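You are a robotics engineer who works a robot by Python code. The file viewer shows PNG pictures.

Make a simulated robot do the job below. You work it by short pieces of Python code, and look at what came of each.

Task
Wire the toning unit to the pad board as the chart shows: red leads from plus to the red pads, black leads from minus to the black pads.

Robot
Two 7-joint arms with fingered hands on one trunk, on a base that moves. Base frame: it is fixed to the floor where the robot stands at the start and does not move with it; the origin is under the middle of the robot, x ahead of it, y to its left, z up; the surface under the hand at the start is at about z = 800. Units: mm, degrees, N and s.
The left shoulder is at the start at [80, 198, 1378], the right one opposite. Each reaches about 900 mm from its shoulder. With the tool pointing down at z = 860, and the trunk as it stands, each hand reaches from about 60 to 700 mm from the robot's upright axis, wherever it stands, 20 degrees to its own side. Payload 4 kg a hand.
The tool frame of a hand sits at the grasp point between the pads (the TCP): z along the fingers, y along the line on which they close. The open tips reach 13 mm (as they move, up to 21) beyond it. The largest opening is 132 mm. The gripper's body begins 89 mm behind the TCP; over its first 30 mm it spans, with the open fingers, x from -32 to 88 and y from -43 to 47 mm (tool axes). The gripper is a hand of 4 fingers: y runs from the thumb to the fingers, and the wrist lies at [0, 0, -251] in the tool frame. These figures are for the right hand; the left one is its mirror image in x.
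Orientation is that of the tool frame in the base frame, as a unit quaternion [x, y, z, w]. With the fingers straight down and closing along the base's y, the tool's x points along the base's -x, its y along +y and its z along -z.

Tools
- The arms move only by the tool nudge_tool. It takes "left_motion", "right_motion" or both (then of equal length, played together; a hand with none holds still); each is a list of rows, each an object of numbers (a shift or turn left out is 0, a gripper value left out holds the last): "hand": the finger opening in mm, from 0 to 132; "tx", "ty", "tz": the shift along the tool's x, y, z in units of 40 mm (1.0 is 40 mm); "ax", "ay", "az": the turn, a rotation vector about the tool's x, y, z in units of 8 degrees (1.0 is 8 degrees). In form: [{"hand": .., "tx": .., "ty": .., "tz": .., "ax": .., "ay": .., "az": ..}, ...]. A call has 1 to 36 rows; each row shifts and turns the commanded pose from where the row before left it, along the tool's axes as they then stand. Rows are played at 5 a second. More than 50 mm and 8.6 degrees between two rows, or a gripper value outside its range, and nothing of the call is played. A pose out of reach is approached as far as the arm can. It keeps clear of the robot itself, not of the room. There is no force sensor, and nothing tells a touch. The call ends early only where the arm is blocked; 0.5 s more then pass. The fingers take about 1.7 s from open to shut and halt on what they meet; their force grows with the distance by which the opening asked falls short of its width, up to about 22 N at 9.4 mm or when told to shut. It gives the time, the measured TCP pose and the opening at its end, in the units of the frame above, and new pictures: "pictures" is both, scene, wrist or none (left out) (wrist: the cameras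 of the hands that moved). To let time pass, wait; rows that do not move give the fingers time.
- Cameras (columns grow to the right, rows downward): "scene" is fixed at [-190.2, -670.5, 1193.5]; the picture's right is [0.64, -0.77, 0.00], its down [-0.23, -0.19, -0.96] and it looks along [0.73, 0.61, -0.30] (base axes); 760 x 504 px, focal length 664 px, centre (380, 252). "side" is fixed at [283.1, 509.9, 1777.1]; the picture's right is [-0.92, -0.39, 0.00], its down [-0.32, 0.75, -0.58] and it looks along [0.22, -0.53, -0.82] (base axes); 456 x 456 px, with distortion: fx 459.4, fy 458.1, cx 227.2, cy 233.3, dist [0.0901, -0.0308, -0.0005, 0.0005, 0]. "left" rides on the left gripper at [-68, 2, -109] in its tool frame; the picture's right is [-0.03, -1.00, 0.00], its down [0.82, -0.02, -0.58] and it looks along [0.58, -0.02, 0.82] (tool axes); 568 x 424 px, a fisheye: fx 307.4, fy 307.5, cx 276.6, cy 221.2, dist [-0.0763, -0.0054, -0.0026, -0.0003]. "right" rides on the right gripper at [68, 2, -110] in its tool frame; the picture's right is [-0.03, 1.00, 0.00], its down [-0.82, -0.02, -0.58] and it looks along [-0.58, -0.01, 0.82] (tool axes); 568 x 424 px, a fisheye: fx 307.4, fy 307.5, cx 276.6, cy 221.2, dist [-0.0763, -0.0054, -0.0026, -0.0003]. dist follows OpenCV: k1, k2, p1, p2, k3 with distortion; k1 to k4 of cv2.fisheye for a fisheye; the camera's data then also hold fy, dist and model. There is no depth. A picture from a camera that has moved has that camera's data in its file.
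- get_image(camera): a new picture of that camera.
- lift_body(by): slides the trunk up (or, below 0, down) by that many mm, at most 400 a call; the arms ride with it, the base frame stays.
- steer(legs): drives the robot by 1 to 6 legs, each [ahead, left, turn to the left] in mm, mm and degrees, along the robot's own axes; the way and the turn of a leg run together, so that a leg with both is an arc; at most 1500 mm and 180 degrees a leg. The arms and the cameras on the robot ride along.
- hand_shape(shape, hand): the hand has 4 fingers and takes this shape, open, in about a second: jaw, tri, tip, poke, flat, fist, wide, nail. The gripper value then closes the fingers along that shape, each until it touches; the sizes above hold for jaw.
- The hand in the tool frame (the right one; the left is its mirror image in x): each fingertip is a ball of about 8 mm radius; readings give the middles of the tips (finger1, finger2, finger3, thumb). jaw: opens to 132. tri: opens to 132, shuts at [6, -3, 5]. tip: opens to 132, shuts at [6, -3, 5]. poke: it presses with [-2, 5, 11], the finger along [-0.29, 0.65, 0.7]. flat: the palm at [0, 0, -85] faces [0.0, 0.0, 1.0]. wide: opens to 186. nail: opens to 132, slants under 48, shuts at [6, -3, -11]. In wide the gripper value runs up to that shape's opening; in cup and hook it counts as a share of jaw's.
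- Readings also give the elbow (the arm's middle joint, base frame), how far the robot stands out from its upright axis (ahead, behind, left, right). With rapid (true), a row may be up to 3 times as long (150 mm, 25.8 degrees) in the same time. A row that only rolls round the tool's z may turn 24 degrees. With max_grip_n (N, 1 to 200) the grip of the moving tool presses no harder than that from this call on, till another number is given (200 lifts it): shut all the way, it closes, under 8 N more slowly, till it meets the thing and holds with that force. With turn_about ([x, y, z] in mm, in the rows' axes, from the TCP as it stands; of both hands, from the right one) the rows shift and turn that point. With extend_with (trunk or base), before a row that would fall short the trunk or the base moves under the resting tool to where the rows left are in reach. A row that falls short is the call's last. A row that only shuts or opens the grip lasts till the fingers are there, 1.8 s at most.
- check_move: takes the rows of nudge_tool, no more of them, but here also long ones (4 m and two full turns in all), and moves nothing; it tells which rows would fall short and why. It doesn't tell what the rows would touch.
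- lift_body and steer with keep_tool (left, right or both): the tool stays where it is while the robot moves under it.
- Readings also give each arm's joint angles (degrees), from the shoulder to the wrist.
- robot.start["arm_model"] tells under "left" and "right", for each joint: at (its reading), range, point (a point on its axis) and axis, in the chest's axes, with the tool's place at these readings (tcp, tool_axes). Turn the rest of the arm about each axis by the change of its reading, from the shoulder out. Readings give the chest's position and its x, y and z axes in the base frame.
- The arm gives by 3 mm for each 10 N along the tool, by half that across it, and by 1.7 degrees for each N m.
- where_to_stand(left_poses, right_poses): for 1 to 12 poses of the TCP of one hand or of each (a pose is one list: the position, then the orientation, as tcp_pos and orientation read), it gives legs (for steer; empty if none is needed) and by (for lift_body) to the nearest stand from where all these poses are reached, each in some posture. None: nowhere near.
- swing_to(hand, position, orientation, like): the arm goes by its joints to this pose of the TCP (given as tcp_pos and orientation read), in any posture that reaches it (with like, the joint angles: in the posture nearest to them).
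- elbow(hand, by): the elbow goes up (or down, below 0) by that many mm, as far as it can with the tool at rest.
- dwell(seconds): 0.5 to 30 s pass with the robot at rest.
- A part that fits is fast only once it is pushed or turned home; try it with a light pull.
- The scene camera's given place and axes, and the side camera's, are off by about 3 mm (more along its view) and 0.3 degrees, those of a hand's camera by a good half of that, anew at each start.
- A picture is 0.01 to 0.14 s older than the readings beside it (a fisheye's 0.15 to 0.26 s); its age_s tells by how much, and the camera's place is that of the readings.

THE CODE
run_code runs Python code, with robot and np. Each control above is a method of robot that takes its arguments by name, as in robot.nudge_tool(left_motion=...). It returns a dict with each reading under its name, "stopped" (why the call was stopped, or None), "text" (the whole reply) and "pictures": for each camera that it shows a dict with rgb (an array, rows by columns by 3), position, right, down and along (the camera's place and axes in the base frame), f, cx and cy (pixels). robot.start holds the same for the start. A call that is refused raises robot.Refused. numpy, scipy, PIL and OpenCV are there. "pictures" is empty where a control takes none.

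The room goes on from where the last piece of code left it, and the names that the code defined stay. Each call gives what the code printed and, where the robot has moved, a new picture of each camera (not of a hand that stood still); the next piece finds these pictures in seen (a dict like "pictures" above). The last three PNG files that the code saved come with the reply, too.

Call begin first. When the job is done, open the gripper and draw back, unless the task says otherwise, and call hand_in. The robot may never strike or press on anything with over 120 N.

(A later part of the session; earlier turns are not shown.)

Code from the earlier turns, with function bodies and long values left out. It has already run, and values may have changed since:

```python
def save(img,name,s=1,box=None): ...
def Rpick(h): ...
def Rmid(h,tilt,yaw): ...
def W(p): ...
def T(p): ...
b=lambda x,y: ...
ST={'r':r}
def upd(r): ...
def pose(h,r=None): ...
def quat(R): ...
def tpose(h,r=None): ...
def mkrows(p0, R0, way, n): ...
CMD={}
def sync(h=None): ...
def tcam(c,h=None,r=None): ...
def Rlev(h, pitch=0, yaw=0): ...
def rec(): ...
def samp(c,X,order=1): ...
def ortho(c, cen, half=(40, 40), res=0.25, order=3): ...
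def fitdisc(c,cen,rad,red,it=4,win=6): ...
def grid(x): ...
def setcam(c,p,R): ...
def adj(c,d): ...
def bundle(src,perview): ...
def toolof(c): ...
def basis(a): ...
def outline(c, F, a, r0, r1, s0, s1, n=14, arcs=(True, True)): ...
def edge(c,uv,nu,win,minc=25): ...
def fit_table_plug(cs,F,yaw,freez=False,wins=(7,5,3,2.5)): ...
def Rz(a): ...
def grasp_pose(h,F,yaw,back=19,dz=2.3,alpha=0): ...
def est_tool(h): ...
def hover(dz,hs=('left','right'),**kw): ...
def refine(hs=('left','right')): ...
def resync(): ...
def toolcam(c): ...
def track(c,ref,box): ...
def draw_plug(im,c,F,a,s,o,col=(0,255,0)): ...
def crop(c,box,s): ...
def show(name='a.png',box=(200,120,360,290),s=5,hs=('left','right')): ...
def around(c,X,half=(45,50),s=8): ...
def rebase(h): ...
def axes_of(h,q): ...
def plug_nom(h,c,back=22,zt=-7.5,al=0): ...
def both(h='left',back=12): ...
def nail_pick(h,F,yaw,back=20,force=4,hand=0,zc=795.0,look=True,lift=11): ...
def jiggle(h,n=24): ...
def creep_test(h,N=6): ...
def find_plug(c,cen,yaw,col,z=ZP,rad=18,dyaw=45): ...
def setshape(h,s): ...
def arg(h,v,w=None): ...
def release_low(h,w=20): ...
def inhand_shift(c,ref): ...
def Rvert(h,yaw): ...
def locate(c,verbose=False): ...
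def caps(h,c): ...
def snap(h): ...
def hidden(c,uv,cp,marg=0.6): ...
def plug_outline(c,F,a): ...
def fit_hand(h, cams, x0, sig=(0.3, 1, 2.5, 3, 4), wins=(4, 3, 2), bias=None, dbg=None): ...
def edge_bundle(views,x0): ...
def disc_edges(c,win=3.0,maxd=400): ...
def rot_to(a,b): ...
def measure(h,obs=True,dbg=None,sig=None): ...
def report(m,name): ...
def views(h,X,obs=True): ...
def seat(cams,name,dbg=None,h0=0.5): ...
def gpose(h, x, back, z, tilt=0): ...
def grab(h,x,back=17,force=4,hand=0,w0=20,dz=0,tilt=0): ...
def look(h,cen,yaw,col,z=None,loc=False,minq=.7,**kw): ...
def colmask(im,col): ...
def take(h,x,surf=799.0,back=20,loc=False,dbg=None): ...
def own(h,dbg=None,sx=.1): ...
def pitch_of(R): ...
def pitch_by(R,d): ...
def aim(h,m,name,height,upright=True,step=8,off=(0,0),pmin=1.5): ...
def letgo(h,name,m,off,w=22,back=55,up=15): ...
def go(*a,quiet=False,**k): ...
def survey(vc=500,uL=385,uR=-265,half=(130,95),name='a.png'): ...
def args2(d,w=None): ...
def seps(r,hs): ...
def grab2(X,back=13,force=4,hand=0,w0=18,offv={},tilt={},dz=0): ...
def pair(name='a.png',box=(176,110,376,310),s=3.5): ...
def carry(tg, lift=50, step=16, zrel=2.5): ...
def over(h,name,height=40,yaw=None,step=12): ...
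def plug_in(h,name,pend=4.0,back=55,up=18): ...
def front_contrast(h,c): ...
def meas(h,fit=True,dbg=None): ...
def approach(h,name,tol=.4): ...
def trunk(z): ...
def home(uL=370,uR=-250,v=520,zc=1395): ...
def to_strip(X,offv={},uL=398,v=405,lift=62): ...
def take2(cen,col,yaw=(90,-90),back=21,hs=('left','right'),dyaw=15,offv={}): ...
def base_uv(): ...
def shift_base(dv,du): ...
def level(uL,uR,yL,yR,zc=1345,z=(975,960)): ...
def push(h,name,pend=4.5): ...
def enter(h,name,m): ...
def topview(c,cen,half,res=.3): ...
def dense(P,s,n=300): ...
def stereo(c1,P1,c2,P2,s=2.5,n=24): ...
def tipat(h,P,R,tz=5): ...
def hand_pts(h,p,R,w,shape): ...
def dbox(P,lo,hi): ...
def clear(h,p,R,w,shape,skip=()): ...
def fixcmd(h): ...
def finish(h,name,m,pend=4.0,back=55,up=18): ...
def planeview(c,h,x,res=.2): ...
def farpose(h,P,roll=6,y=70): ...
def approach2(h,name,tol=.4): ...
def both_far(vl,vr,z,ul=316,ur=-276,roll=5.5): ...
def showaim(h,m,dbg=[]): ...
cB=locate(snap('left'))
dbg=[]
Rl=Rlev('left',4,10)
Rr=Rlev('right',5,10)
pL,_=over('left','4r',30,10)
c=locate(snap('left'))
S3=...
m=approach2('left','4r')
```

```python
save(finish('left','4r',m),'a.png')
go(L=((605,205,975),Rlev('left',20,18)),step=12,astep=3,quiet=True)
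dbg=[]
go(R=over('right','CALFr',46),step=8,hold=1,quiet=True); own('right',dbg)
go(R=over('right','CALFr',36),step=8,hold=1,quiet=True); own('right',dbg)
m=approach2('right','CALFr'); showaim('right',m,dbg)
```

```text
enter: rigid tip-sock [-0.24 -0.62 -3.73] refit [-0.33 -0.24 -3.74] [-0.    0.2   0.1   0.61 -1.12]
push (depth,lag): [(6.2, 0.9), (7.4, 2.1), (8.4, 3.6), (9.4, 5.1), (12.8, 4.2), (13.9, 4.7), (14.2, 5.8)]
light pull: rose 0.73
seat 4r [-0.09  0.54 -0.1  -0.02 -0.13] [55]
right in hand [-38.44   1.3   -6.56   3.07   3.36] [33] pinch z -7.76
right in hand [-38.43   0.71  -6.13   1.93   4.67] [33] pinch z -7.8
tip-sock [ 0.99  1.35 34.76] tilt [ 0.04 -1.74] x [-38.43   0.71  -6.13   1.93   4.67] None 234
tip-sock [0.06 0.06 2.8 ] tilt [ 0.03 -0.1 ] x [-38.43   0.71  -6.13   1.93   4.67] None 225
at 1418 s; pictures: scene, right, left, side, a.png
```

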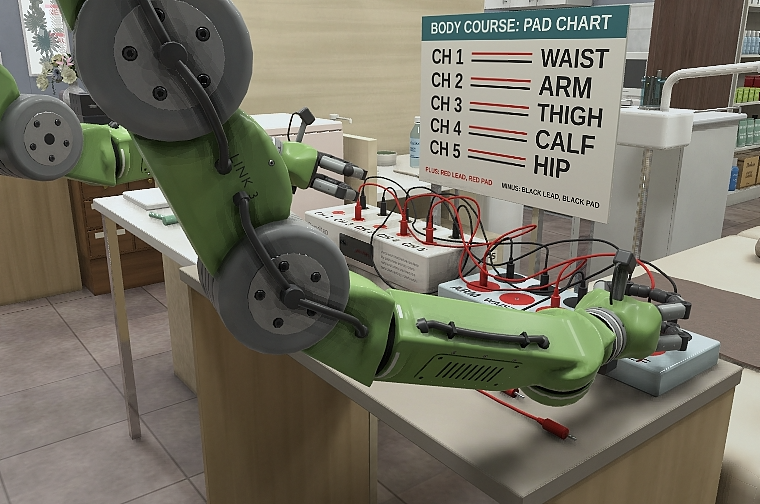

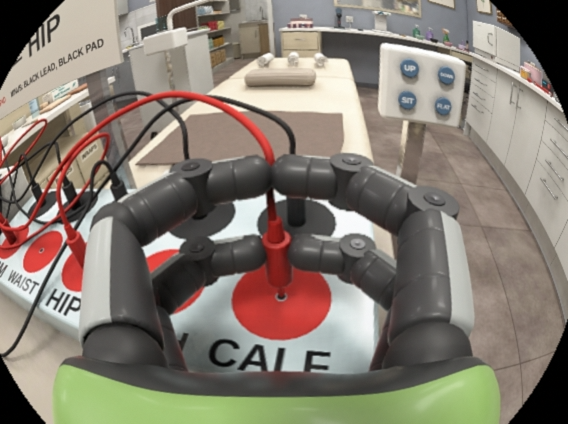

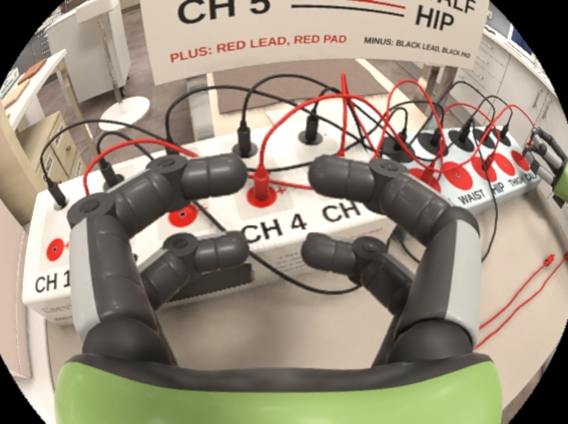

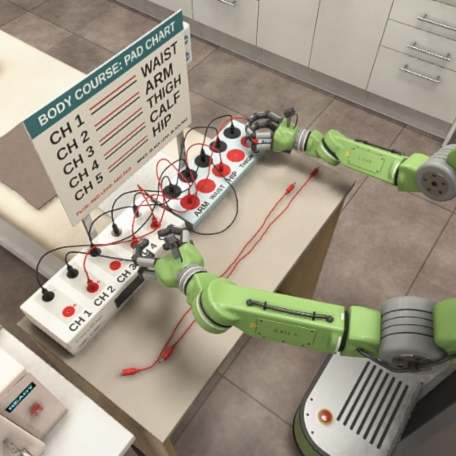

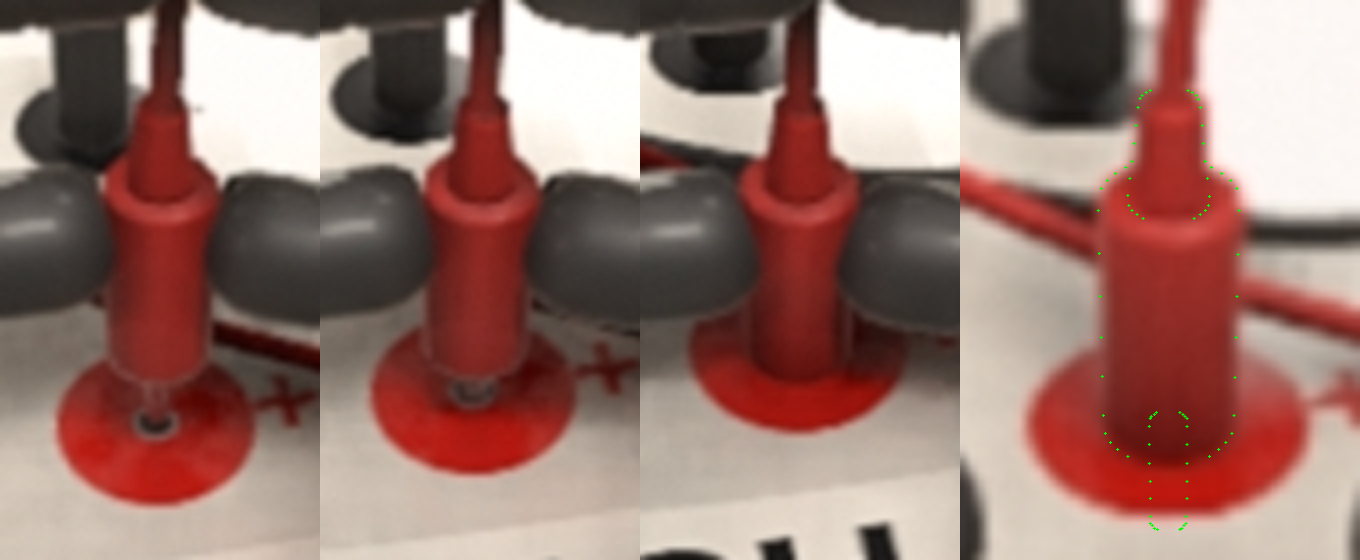

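```python
save(finish('right','CALFr',m),'a.png')
go(R=[((610,-295,925),Rlev('right',12,16)),((600,-240,950),Rlev('right',30,24))],wr=120,step=14,astep=4,hold=3,quiet=True)
cA=locate(snap('right')); save(cA['rgb'],'b.png',2.5)
```

```text
enter: rigid tip-sock [ 0.1   0.97 -3.9 ] refit [ 0.73  0.34 -3.96] [ 0.    0.5   0.8   1.02 -1.25]
push (depth,lag): [(6.5, 0.7), (7.3, 2.5), (7.9, 4.4), (8.4, 6.3), (9.6, 7.7), (13.9, 5.9), (14.3, 7.0), (14.4, 8.4)]
light pull: rose 0.7
seat CALFr [ 0.01  1.03 -0.51 -0.03  0.05] [56]
at 1437 s; pictures: scene, right, side, a.png, b.png
```

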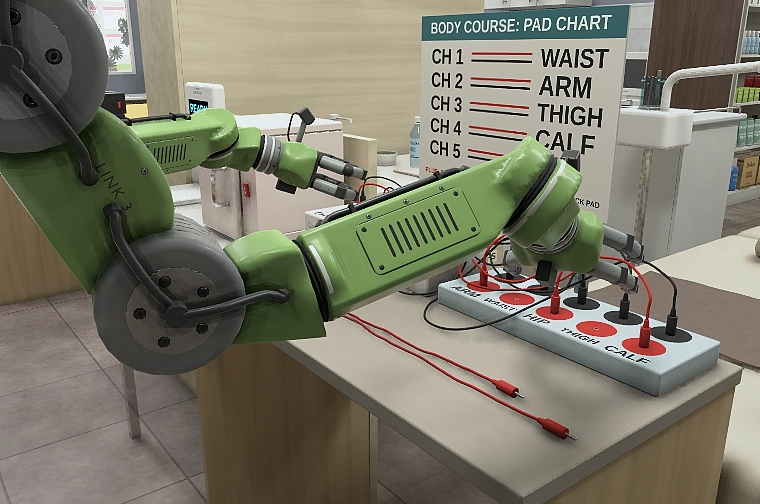

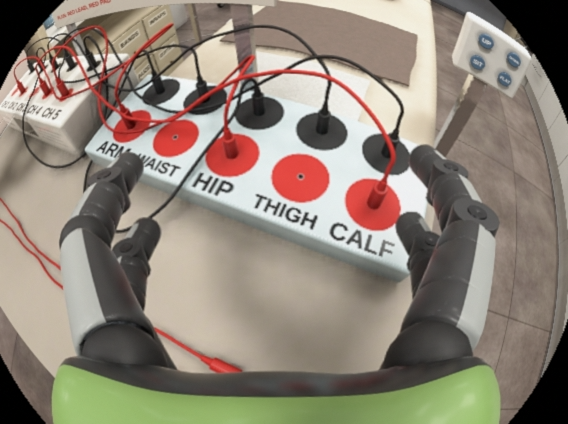

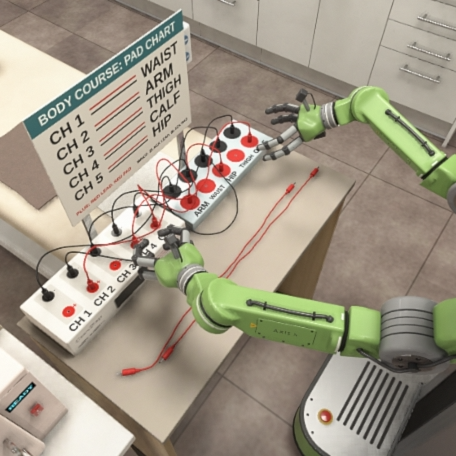

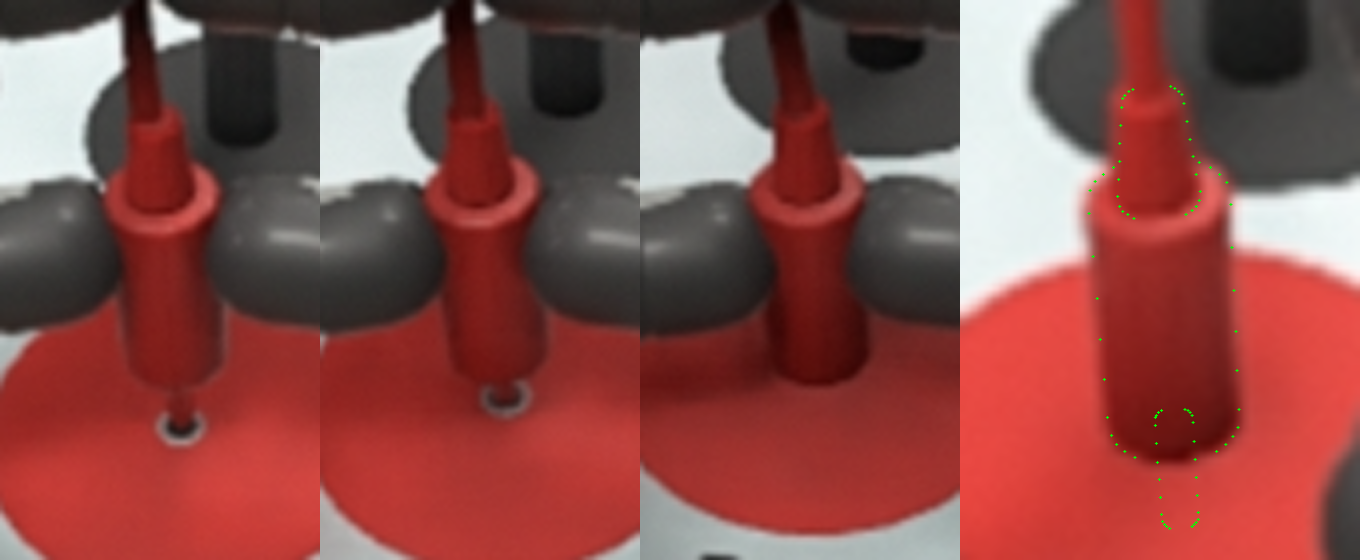

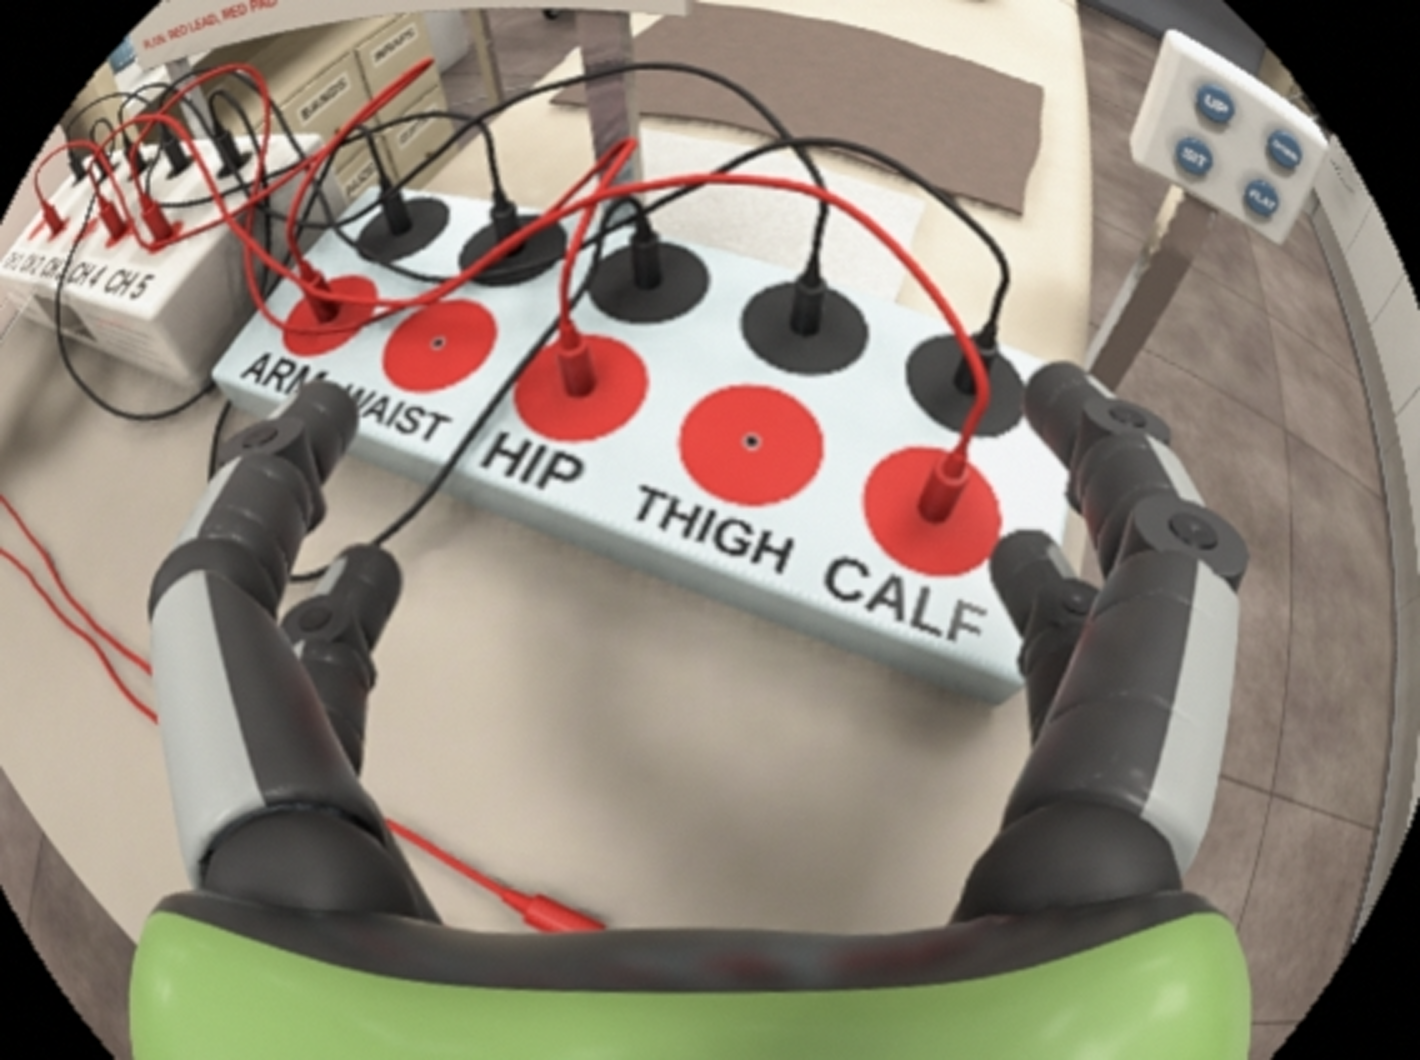

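```python
go(R=((570,-130,940),Rlev('right',25,28)),step=14,astep=4,hold=2,quiet=True); cA=locate(snap('right'))
go(R=((650,-110,1000),Rlev('right',48,30)),step=14,astep=4,hold=2,quiet=True); cB=locate(snap('right'))
print(cA['position'],cB['position']); save(cA['rgb'],'a.png',2.5); save(cB['rgb'],'b.png',2.5)
```

```text
[ 508.46 -162.79 1049.77] [ 632.04 -119.72 1129.68]
at 1442 s; pictures: scene, right, side, a.png, b.png
```

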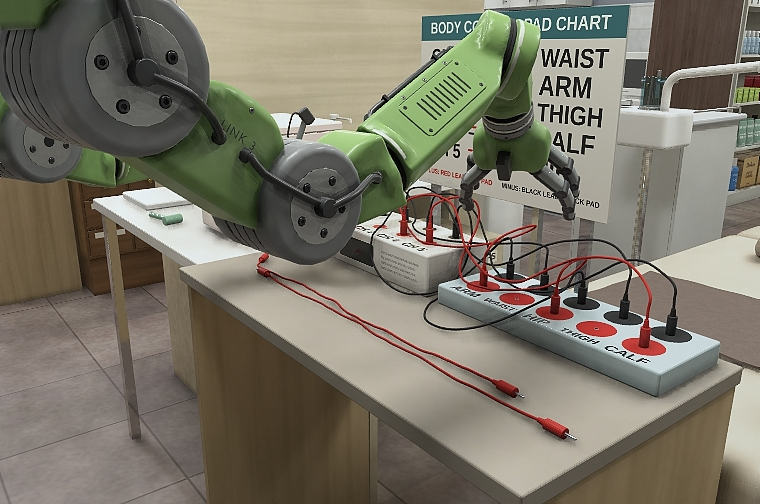

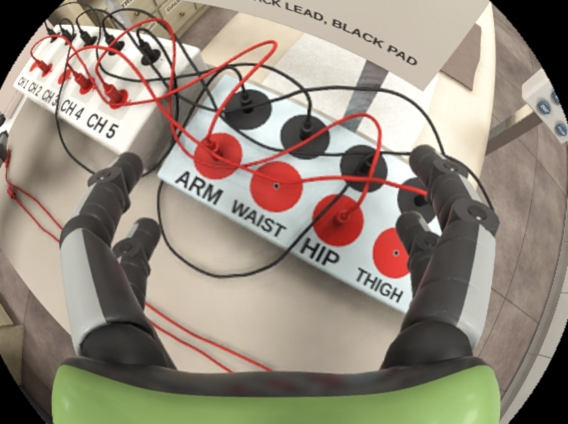

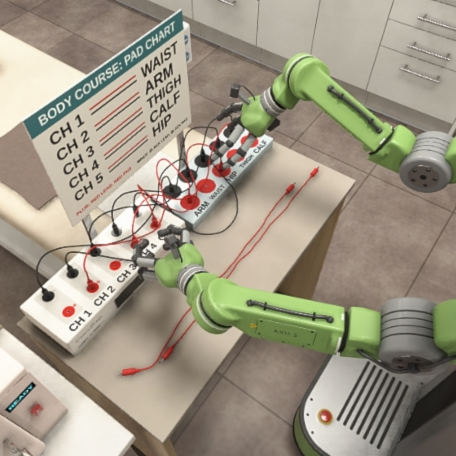

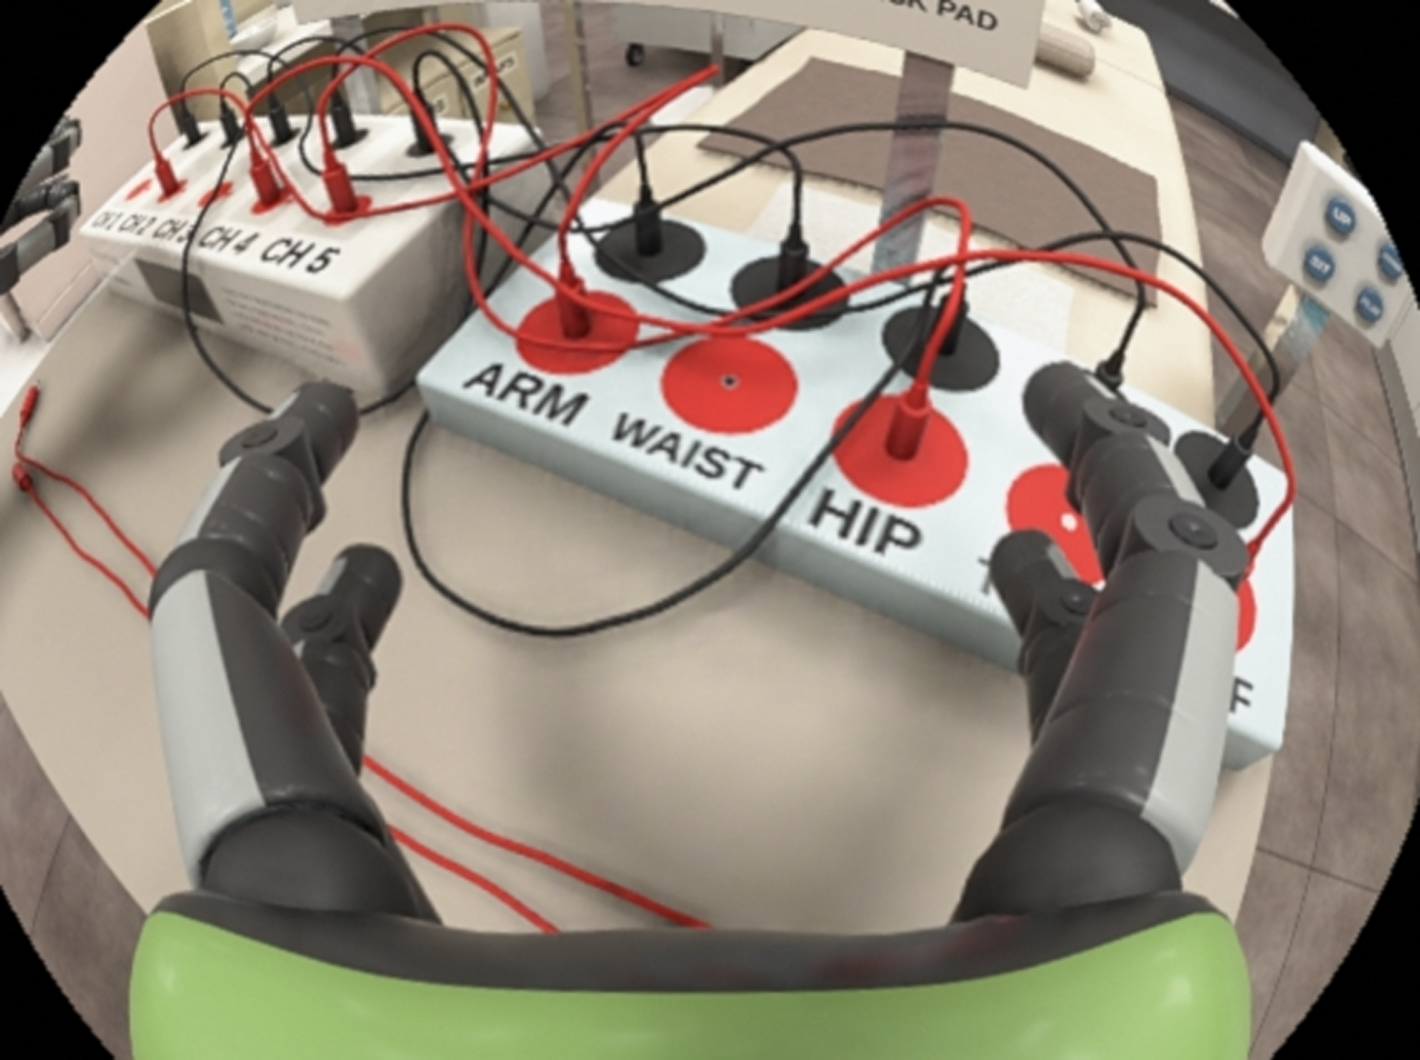

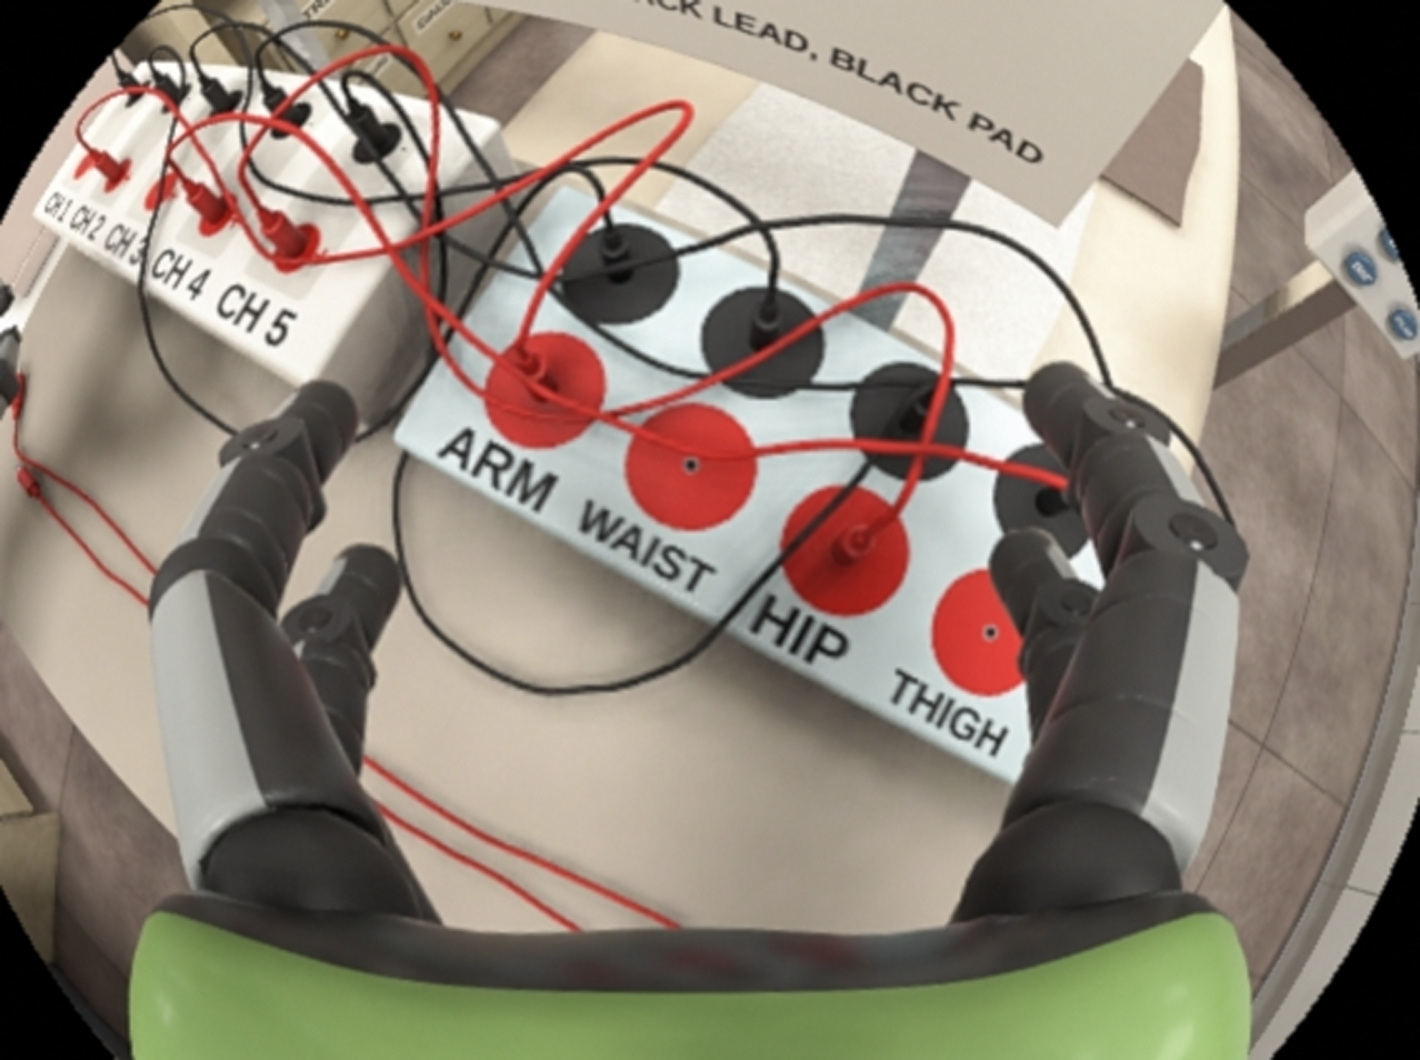

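```python
print(stereo(cA,[(470,200),(520,258),(580,297),(650,322),(720,332),(790,320),(860,290),(940,265),(1020,255),(1100,263),(1180,295)],cB,[(385,250),(430,305),(490,350),(550,388),(620,425),(700,455),(760,453),(850,443),(950,450),(1060,482)],n=20).round(0))
```

```text
[[ 691.   31.  893.]
 [ 690.   21.  879.]
 [ 690.    8.  867.]
 [ 689.   -7.  859.]
 [ 689.  -24.  855.]
 [ 689.  -41.  854.]
 [ 688.  -58.  856.]
 [ 689.  -74.  859.]
 [ 691.  -89.  864.]
 [ 697. -101.  870.]
 [ 703. -112.  877.]
 [ 708. -123.  886.]
 [ 713. -134.  893.]
 [ 717. -145.  900.]
 [ 721. -157.  907.]
 [ 723. -170.  913.]
 [ 725. -183.  918.]]
at 1442 s; pictures: none, as the robot has not moved
```

```python
Rp=Rlev('right',36,16)
go(R=((620,-100,960),Rp),step=14,astep=4,quiet=True); setshape('right','jaw'); go(R=(None,None),wr=4,hold=7,max_grip_n=5,quiet=True)
way=[(655,-84,885),(668,-80,857),(718,-74,857),(690,-78,859),(640,-86,900)]
for P in way: print(P,clear('right',*tipat('right',P,Rp),4,'jaw'))
go(R=tipat('right',way[0],Rp),step=12,hold=1,quiet=True); fixcmd('right')
go(R=tipat('right',way[1],Rp),step=6,hold=1); save(snap('right')['rgb'],'a.png',2)
```

```text
(655, -84, 885) {}
(668, -80, 857) {}
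(718, -74, 857) {'WAISTb': 10.3, 'HIPr': 12.7, 'ARMr': 24.2}
(690, -78, 859) {'HIPr': 22.1}
(640, -86, 900) {}
fix right [0.63 2.27 0.98] [ 0.16 -0.11  0.29] 468
right at [673.1 -77.  873.6] err [-1.2  1.2 -0.9] [ 0.   0.  -0.3] w 3.5 q [-16, 5, 20, 68, 12, -45, 102] zc 1349.5
at 1454 s; pictures: scene, right, side, a.png
```

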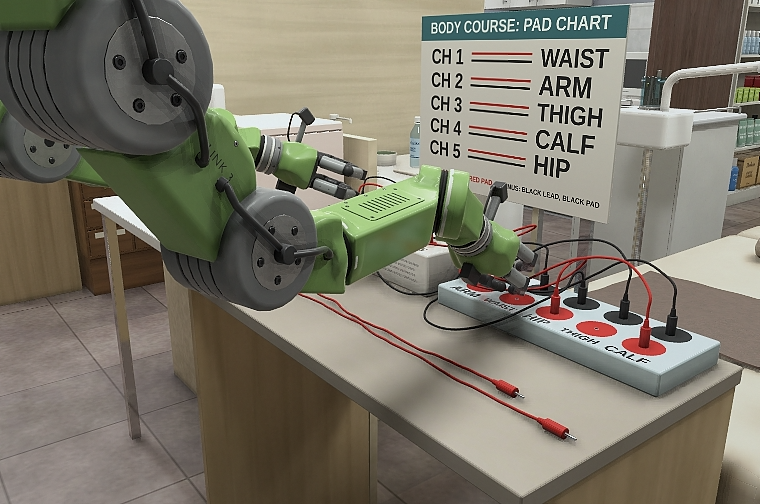

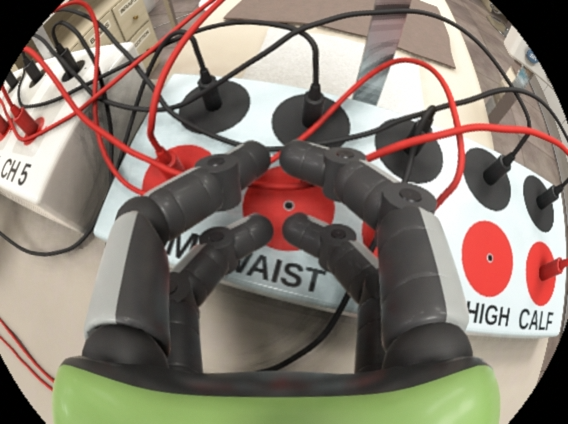

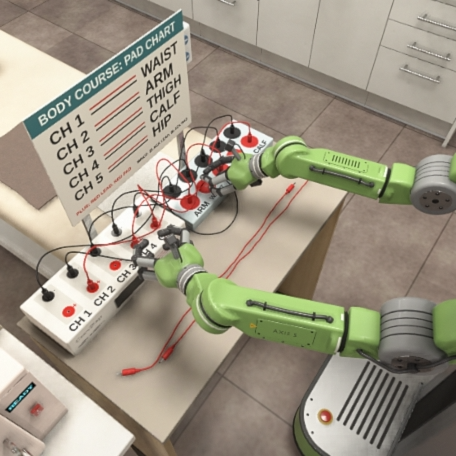

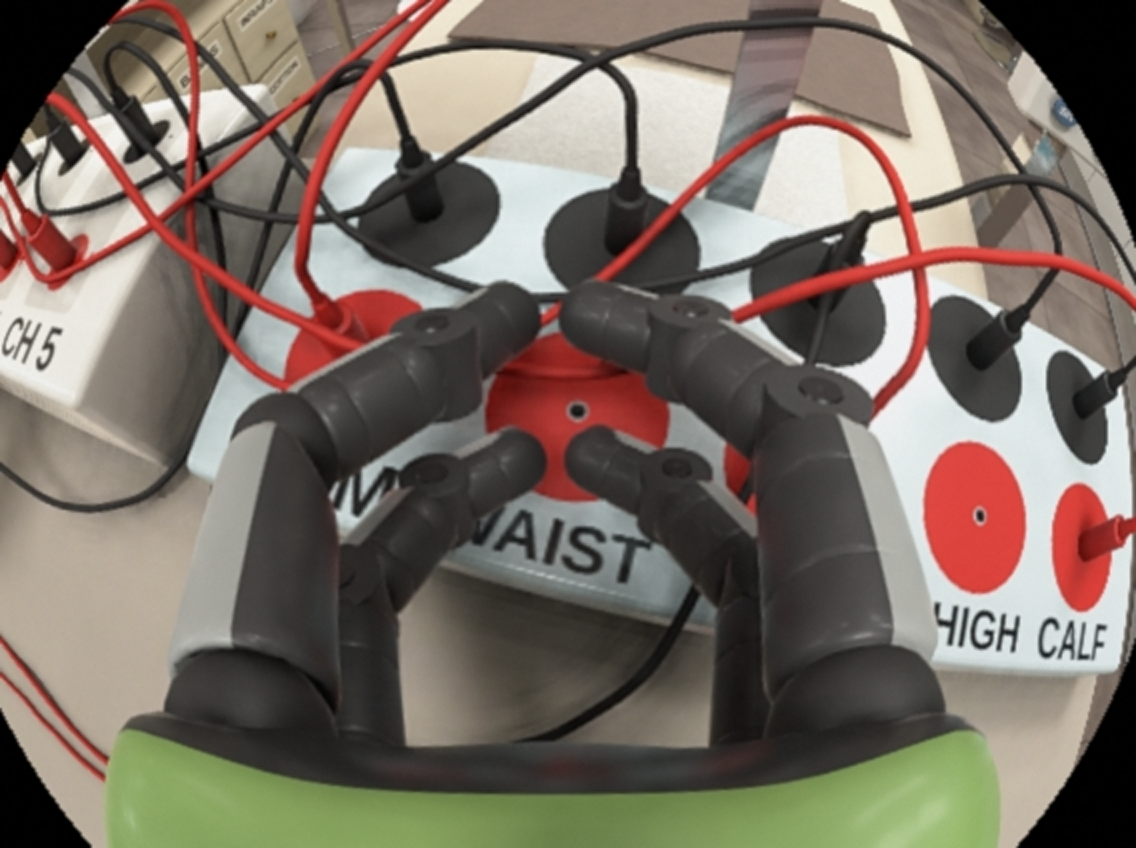

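```python
go(R=tipat('right',way[2],Rp),step=5,hold=3); i0=crop(snap('right'),(120,60,440,300),2.2)
go(R=[tipat('right',way[3],Rp),tipat('right',(665,-82,862),Rp)],step=6,hold=3); c1=locate(snap('right')); i1=crop(c1,(120,60,440,300),2.2)
go(R=((600,-130,935),Rlev('right',25,26)),wr=110,step=12,astep=4,hold=6,quiet=True); cA=locate(snap('right'))
save(np.hstack([i0,i1]),'a.png'); save(cA['rgb'],'b.png',2.5)
```

```text
right at [724.5 -72.2 874.8] err [ 0.2 -0.   0.3] [ 0.1 -0.1 -0.1] w 3.5 q [-15, 17, 16, 56, 12, -40, 99] zc 1349.5
right at [671.3 -79.7 880.1] err [-0.   0.5  0.6] [ 0.1 -0.1 -0.1] w 3.5 q [-16, 3, 21, 69, 12, -46, 102] zc 1349.5
at 1463 s; pictures: scene, right, side, a.png, b.png
```

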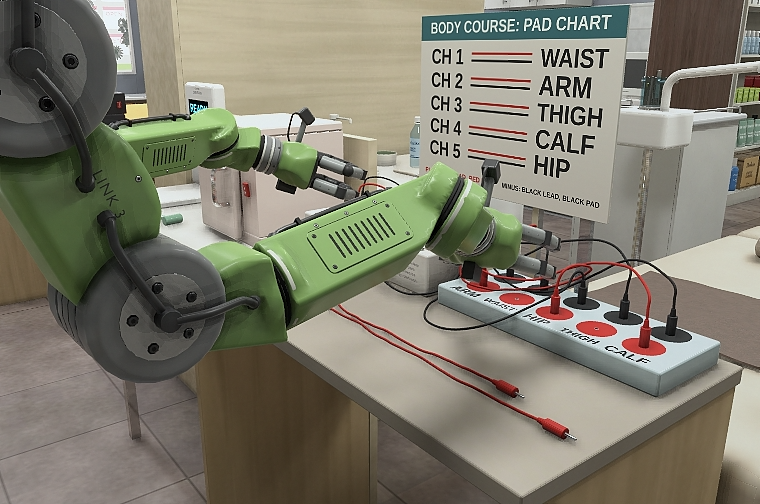

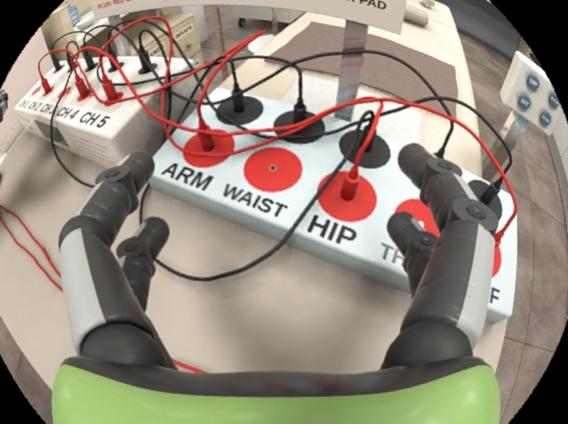

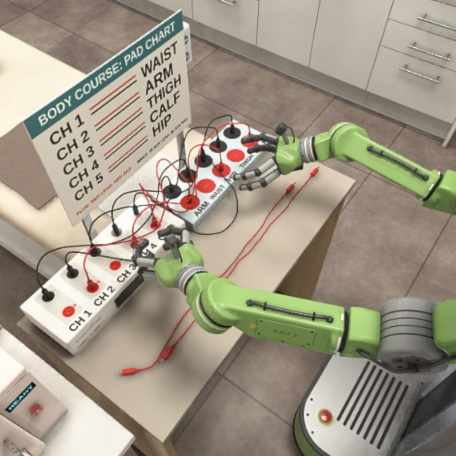

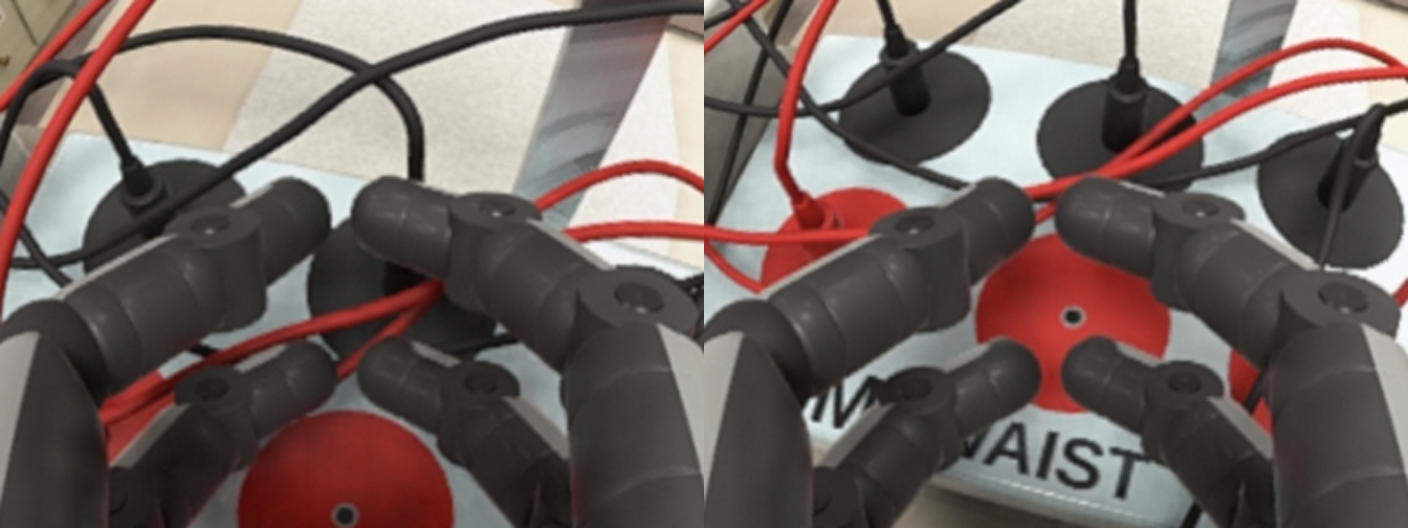

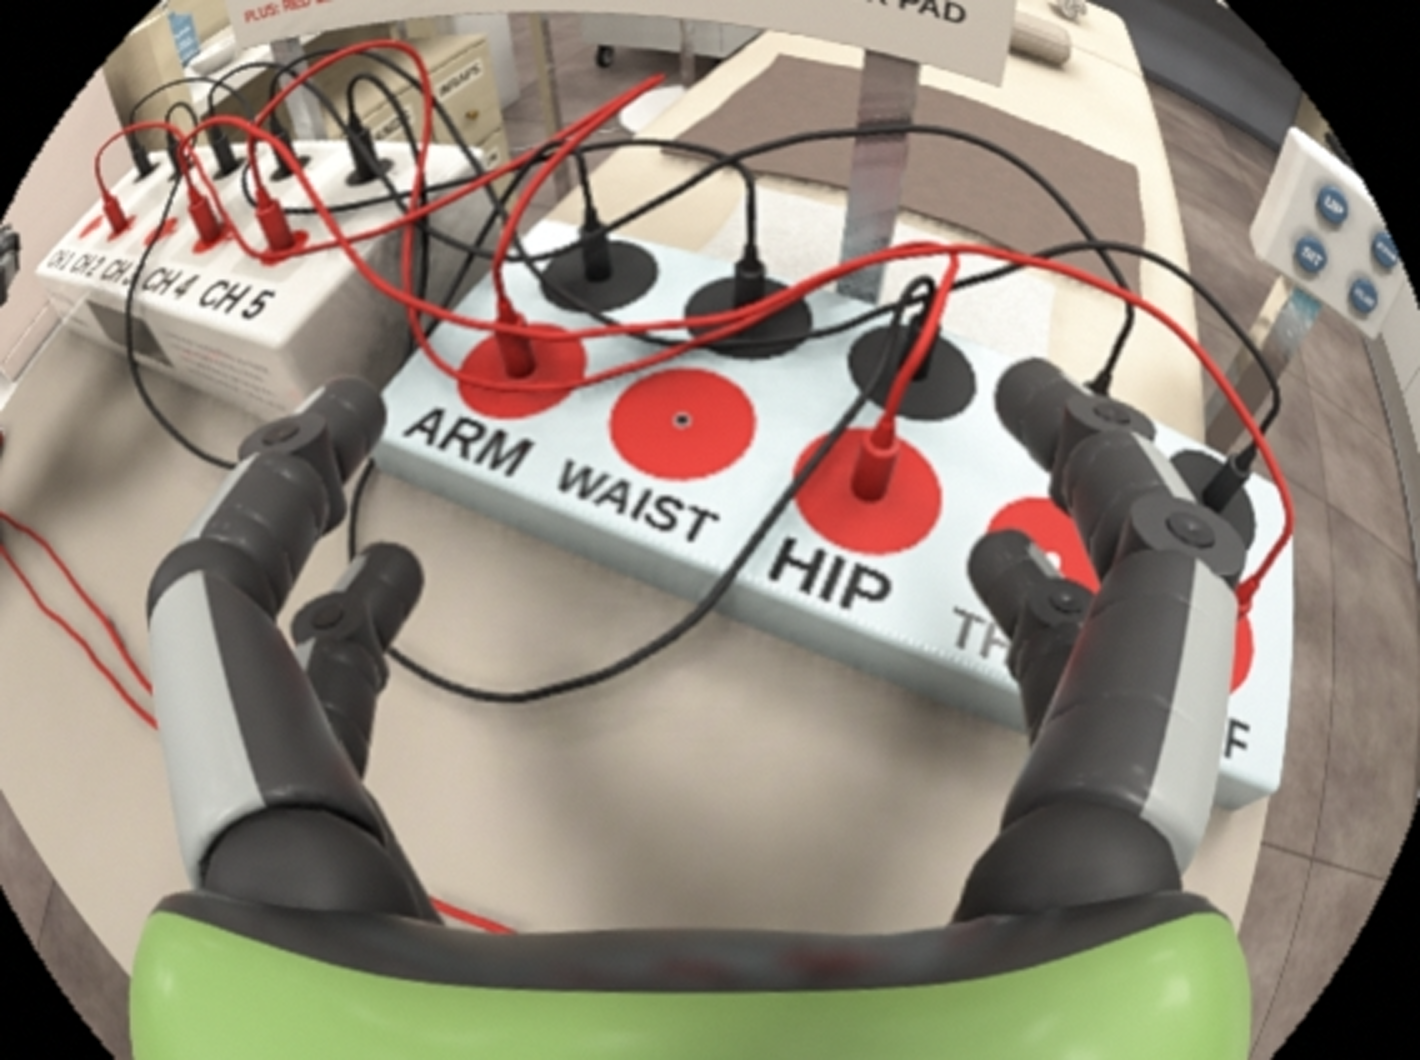

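```python
go(L=((595,220,985),Rlev('left',30,28)),R=((595,-260,955),Rlev('right',32,32)),step=18,astep=4,quiet=True)
shift_base(32,100)
home(395,-220,515)
go(L=((520,400,872),Rvert('left',50)),R=((511,-218,868),Rpick('right')),wl=90,wr=80,step=14,astep=5,hold=4)
X={'left':look('left',np.array([526.,412]),42,'r',rad=6,dyaw=9),'right':look('right',np.array([511.,-227]),-90,'r',rad=6,dyaw=9)}
cs=survey(515,385,-245,(70,80))
```

```text
base [21.81 47.14] -12.4
left at [520.9 400.5 871.1] err [ 0.9  0.5 -0.9] [-0.3 -0.  -0.2] w 89.2 q [20, -4, 54, 43, 38, -113, -23] zc 1393.6
right at [ 510.4 -216.9  868.5] err [-0.6  1.1  0.5] [ 0.1 -0.1 -0. ] w 79.6 q [10, 1, 24, 77, 46, -128, 36] zc 1393.6
left plug [535.99 420.28 805.    43.82] True 1.0 0.38 d [ 1.12  0.08 -0.48]
right plug [ 510.25 -238.84  805.    -91.57] True 1.0 0.19 d [-0.01  0.78  0.47]
at 1480 s; pictures: scene, right, left, side, a.png
```

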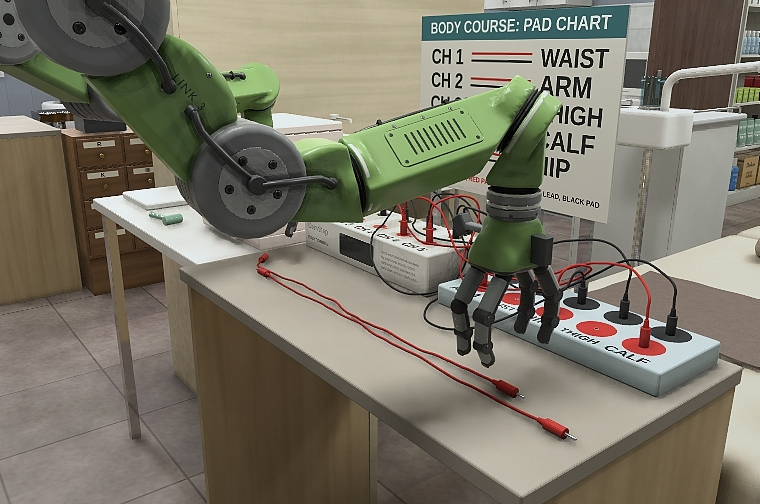

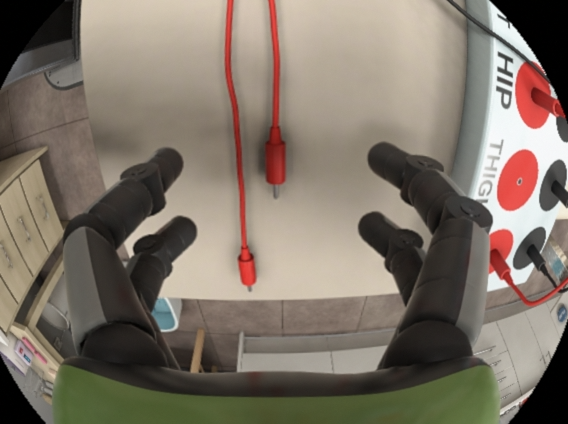

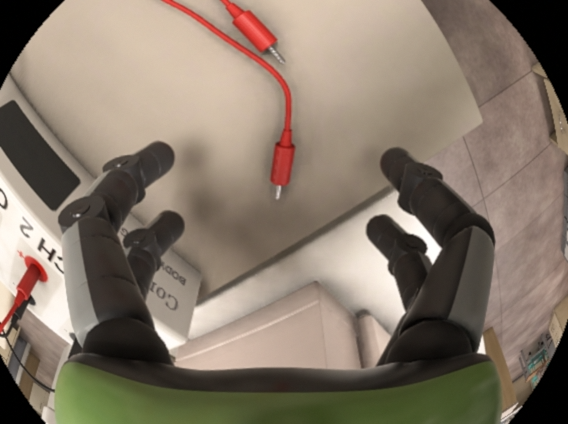

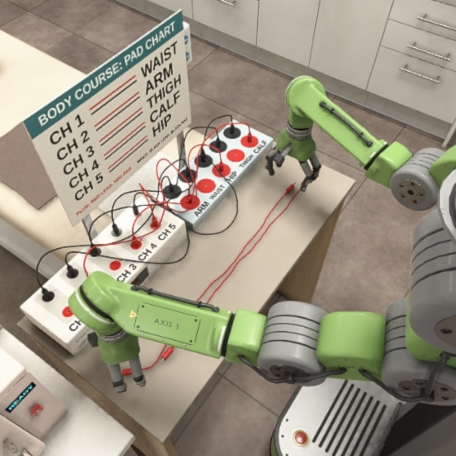

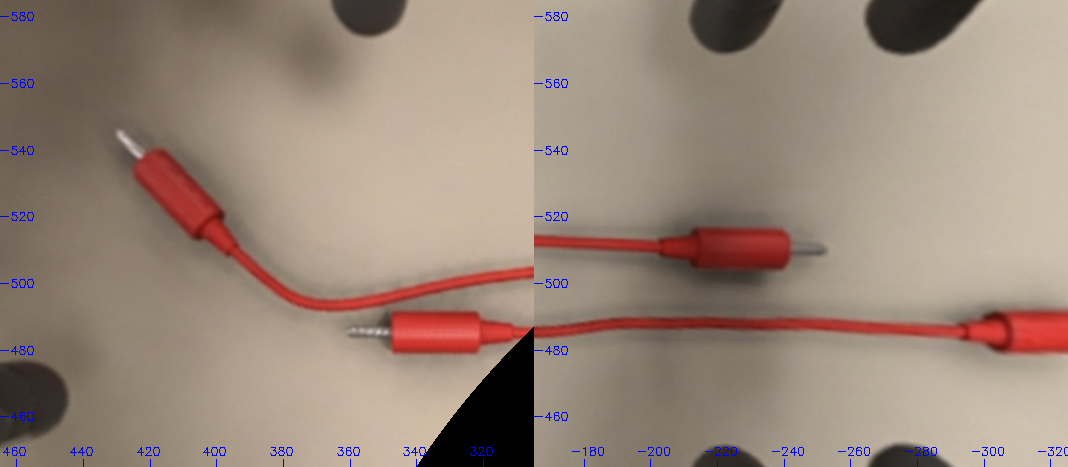

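```python
XR={'right':X['right']}; offv={'right':1.2}
grab2(XR,back=11,offv=offv,dz=-.6)
sp=seps(ST['r'],XR); assert 22<sp['right'][0]<27
carry({'right':(42,5,0)},lift=14)
take2({'left':(526.5,411.5),'right':(553.5,-221)},'r',yaw=(44,-92),dyaw=18); pair()
```

```text
z before {'right': np.float64(1.5)} after {'right': np.float64(2.2)} A,B {'right': (23.4, 13.6)}
carried {'right': (23.4, 13.6)}
left plug [536.3  420.73 805.    41.83] True 1.0 0.41 d [-0.08 -0.08  0.73]
right plug [ 554.17 -233.94  805.    -94.55] True 1.0 0.21 d [ 0.13  0.73 -0.81]
z before {'left': np.float64(1.3), 'right': np.float64(1.4)} after {'left': np.float64(1.5), 'right': np.float64(1.6)} A,B {'left': (23.1, 14.8), 'right': (22.7, 13.8)}
left in hand [38.38  0.97 -8.39  1.41  0.03] [20]
right in hand [-38.16  -0.15  -8.42   0.39   0.  ] [21]
left in hand [38.38  1.02 -7.38  1.45  2.33] [32] pinch z -8.21
right in hand [-38.14  -0.01  -7.47   0.06   4.01] [34] pinch z -8.89
at 1504 s; pictures: scene, right, left, side, b.png, a.png
```

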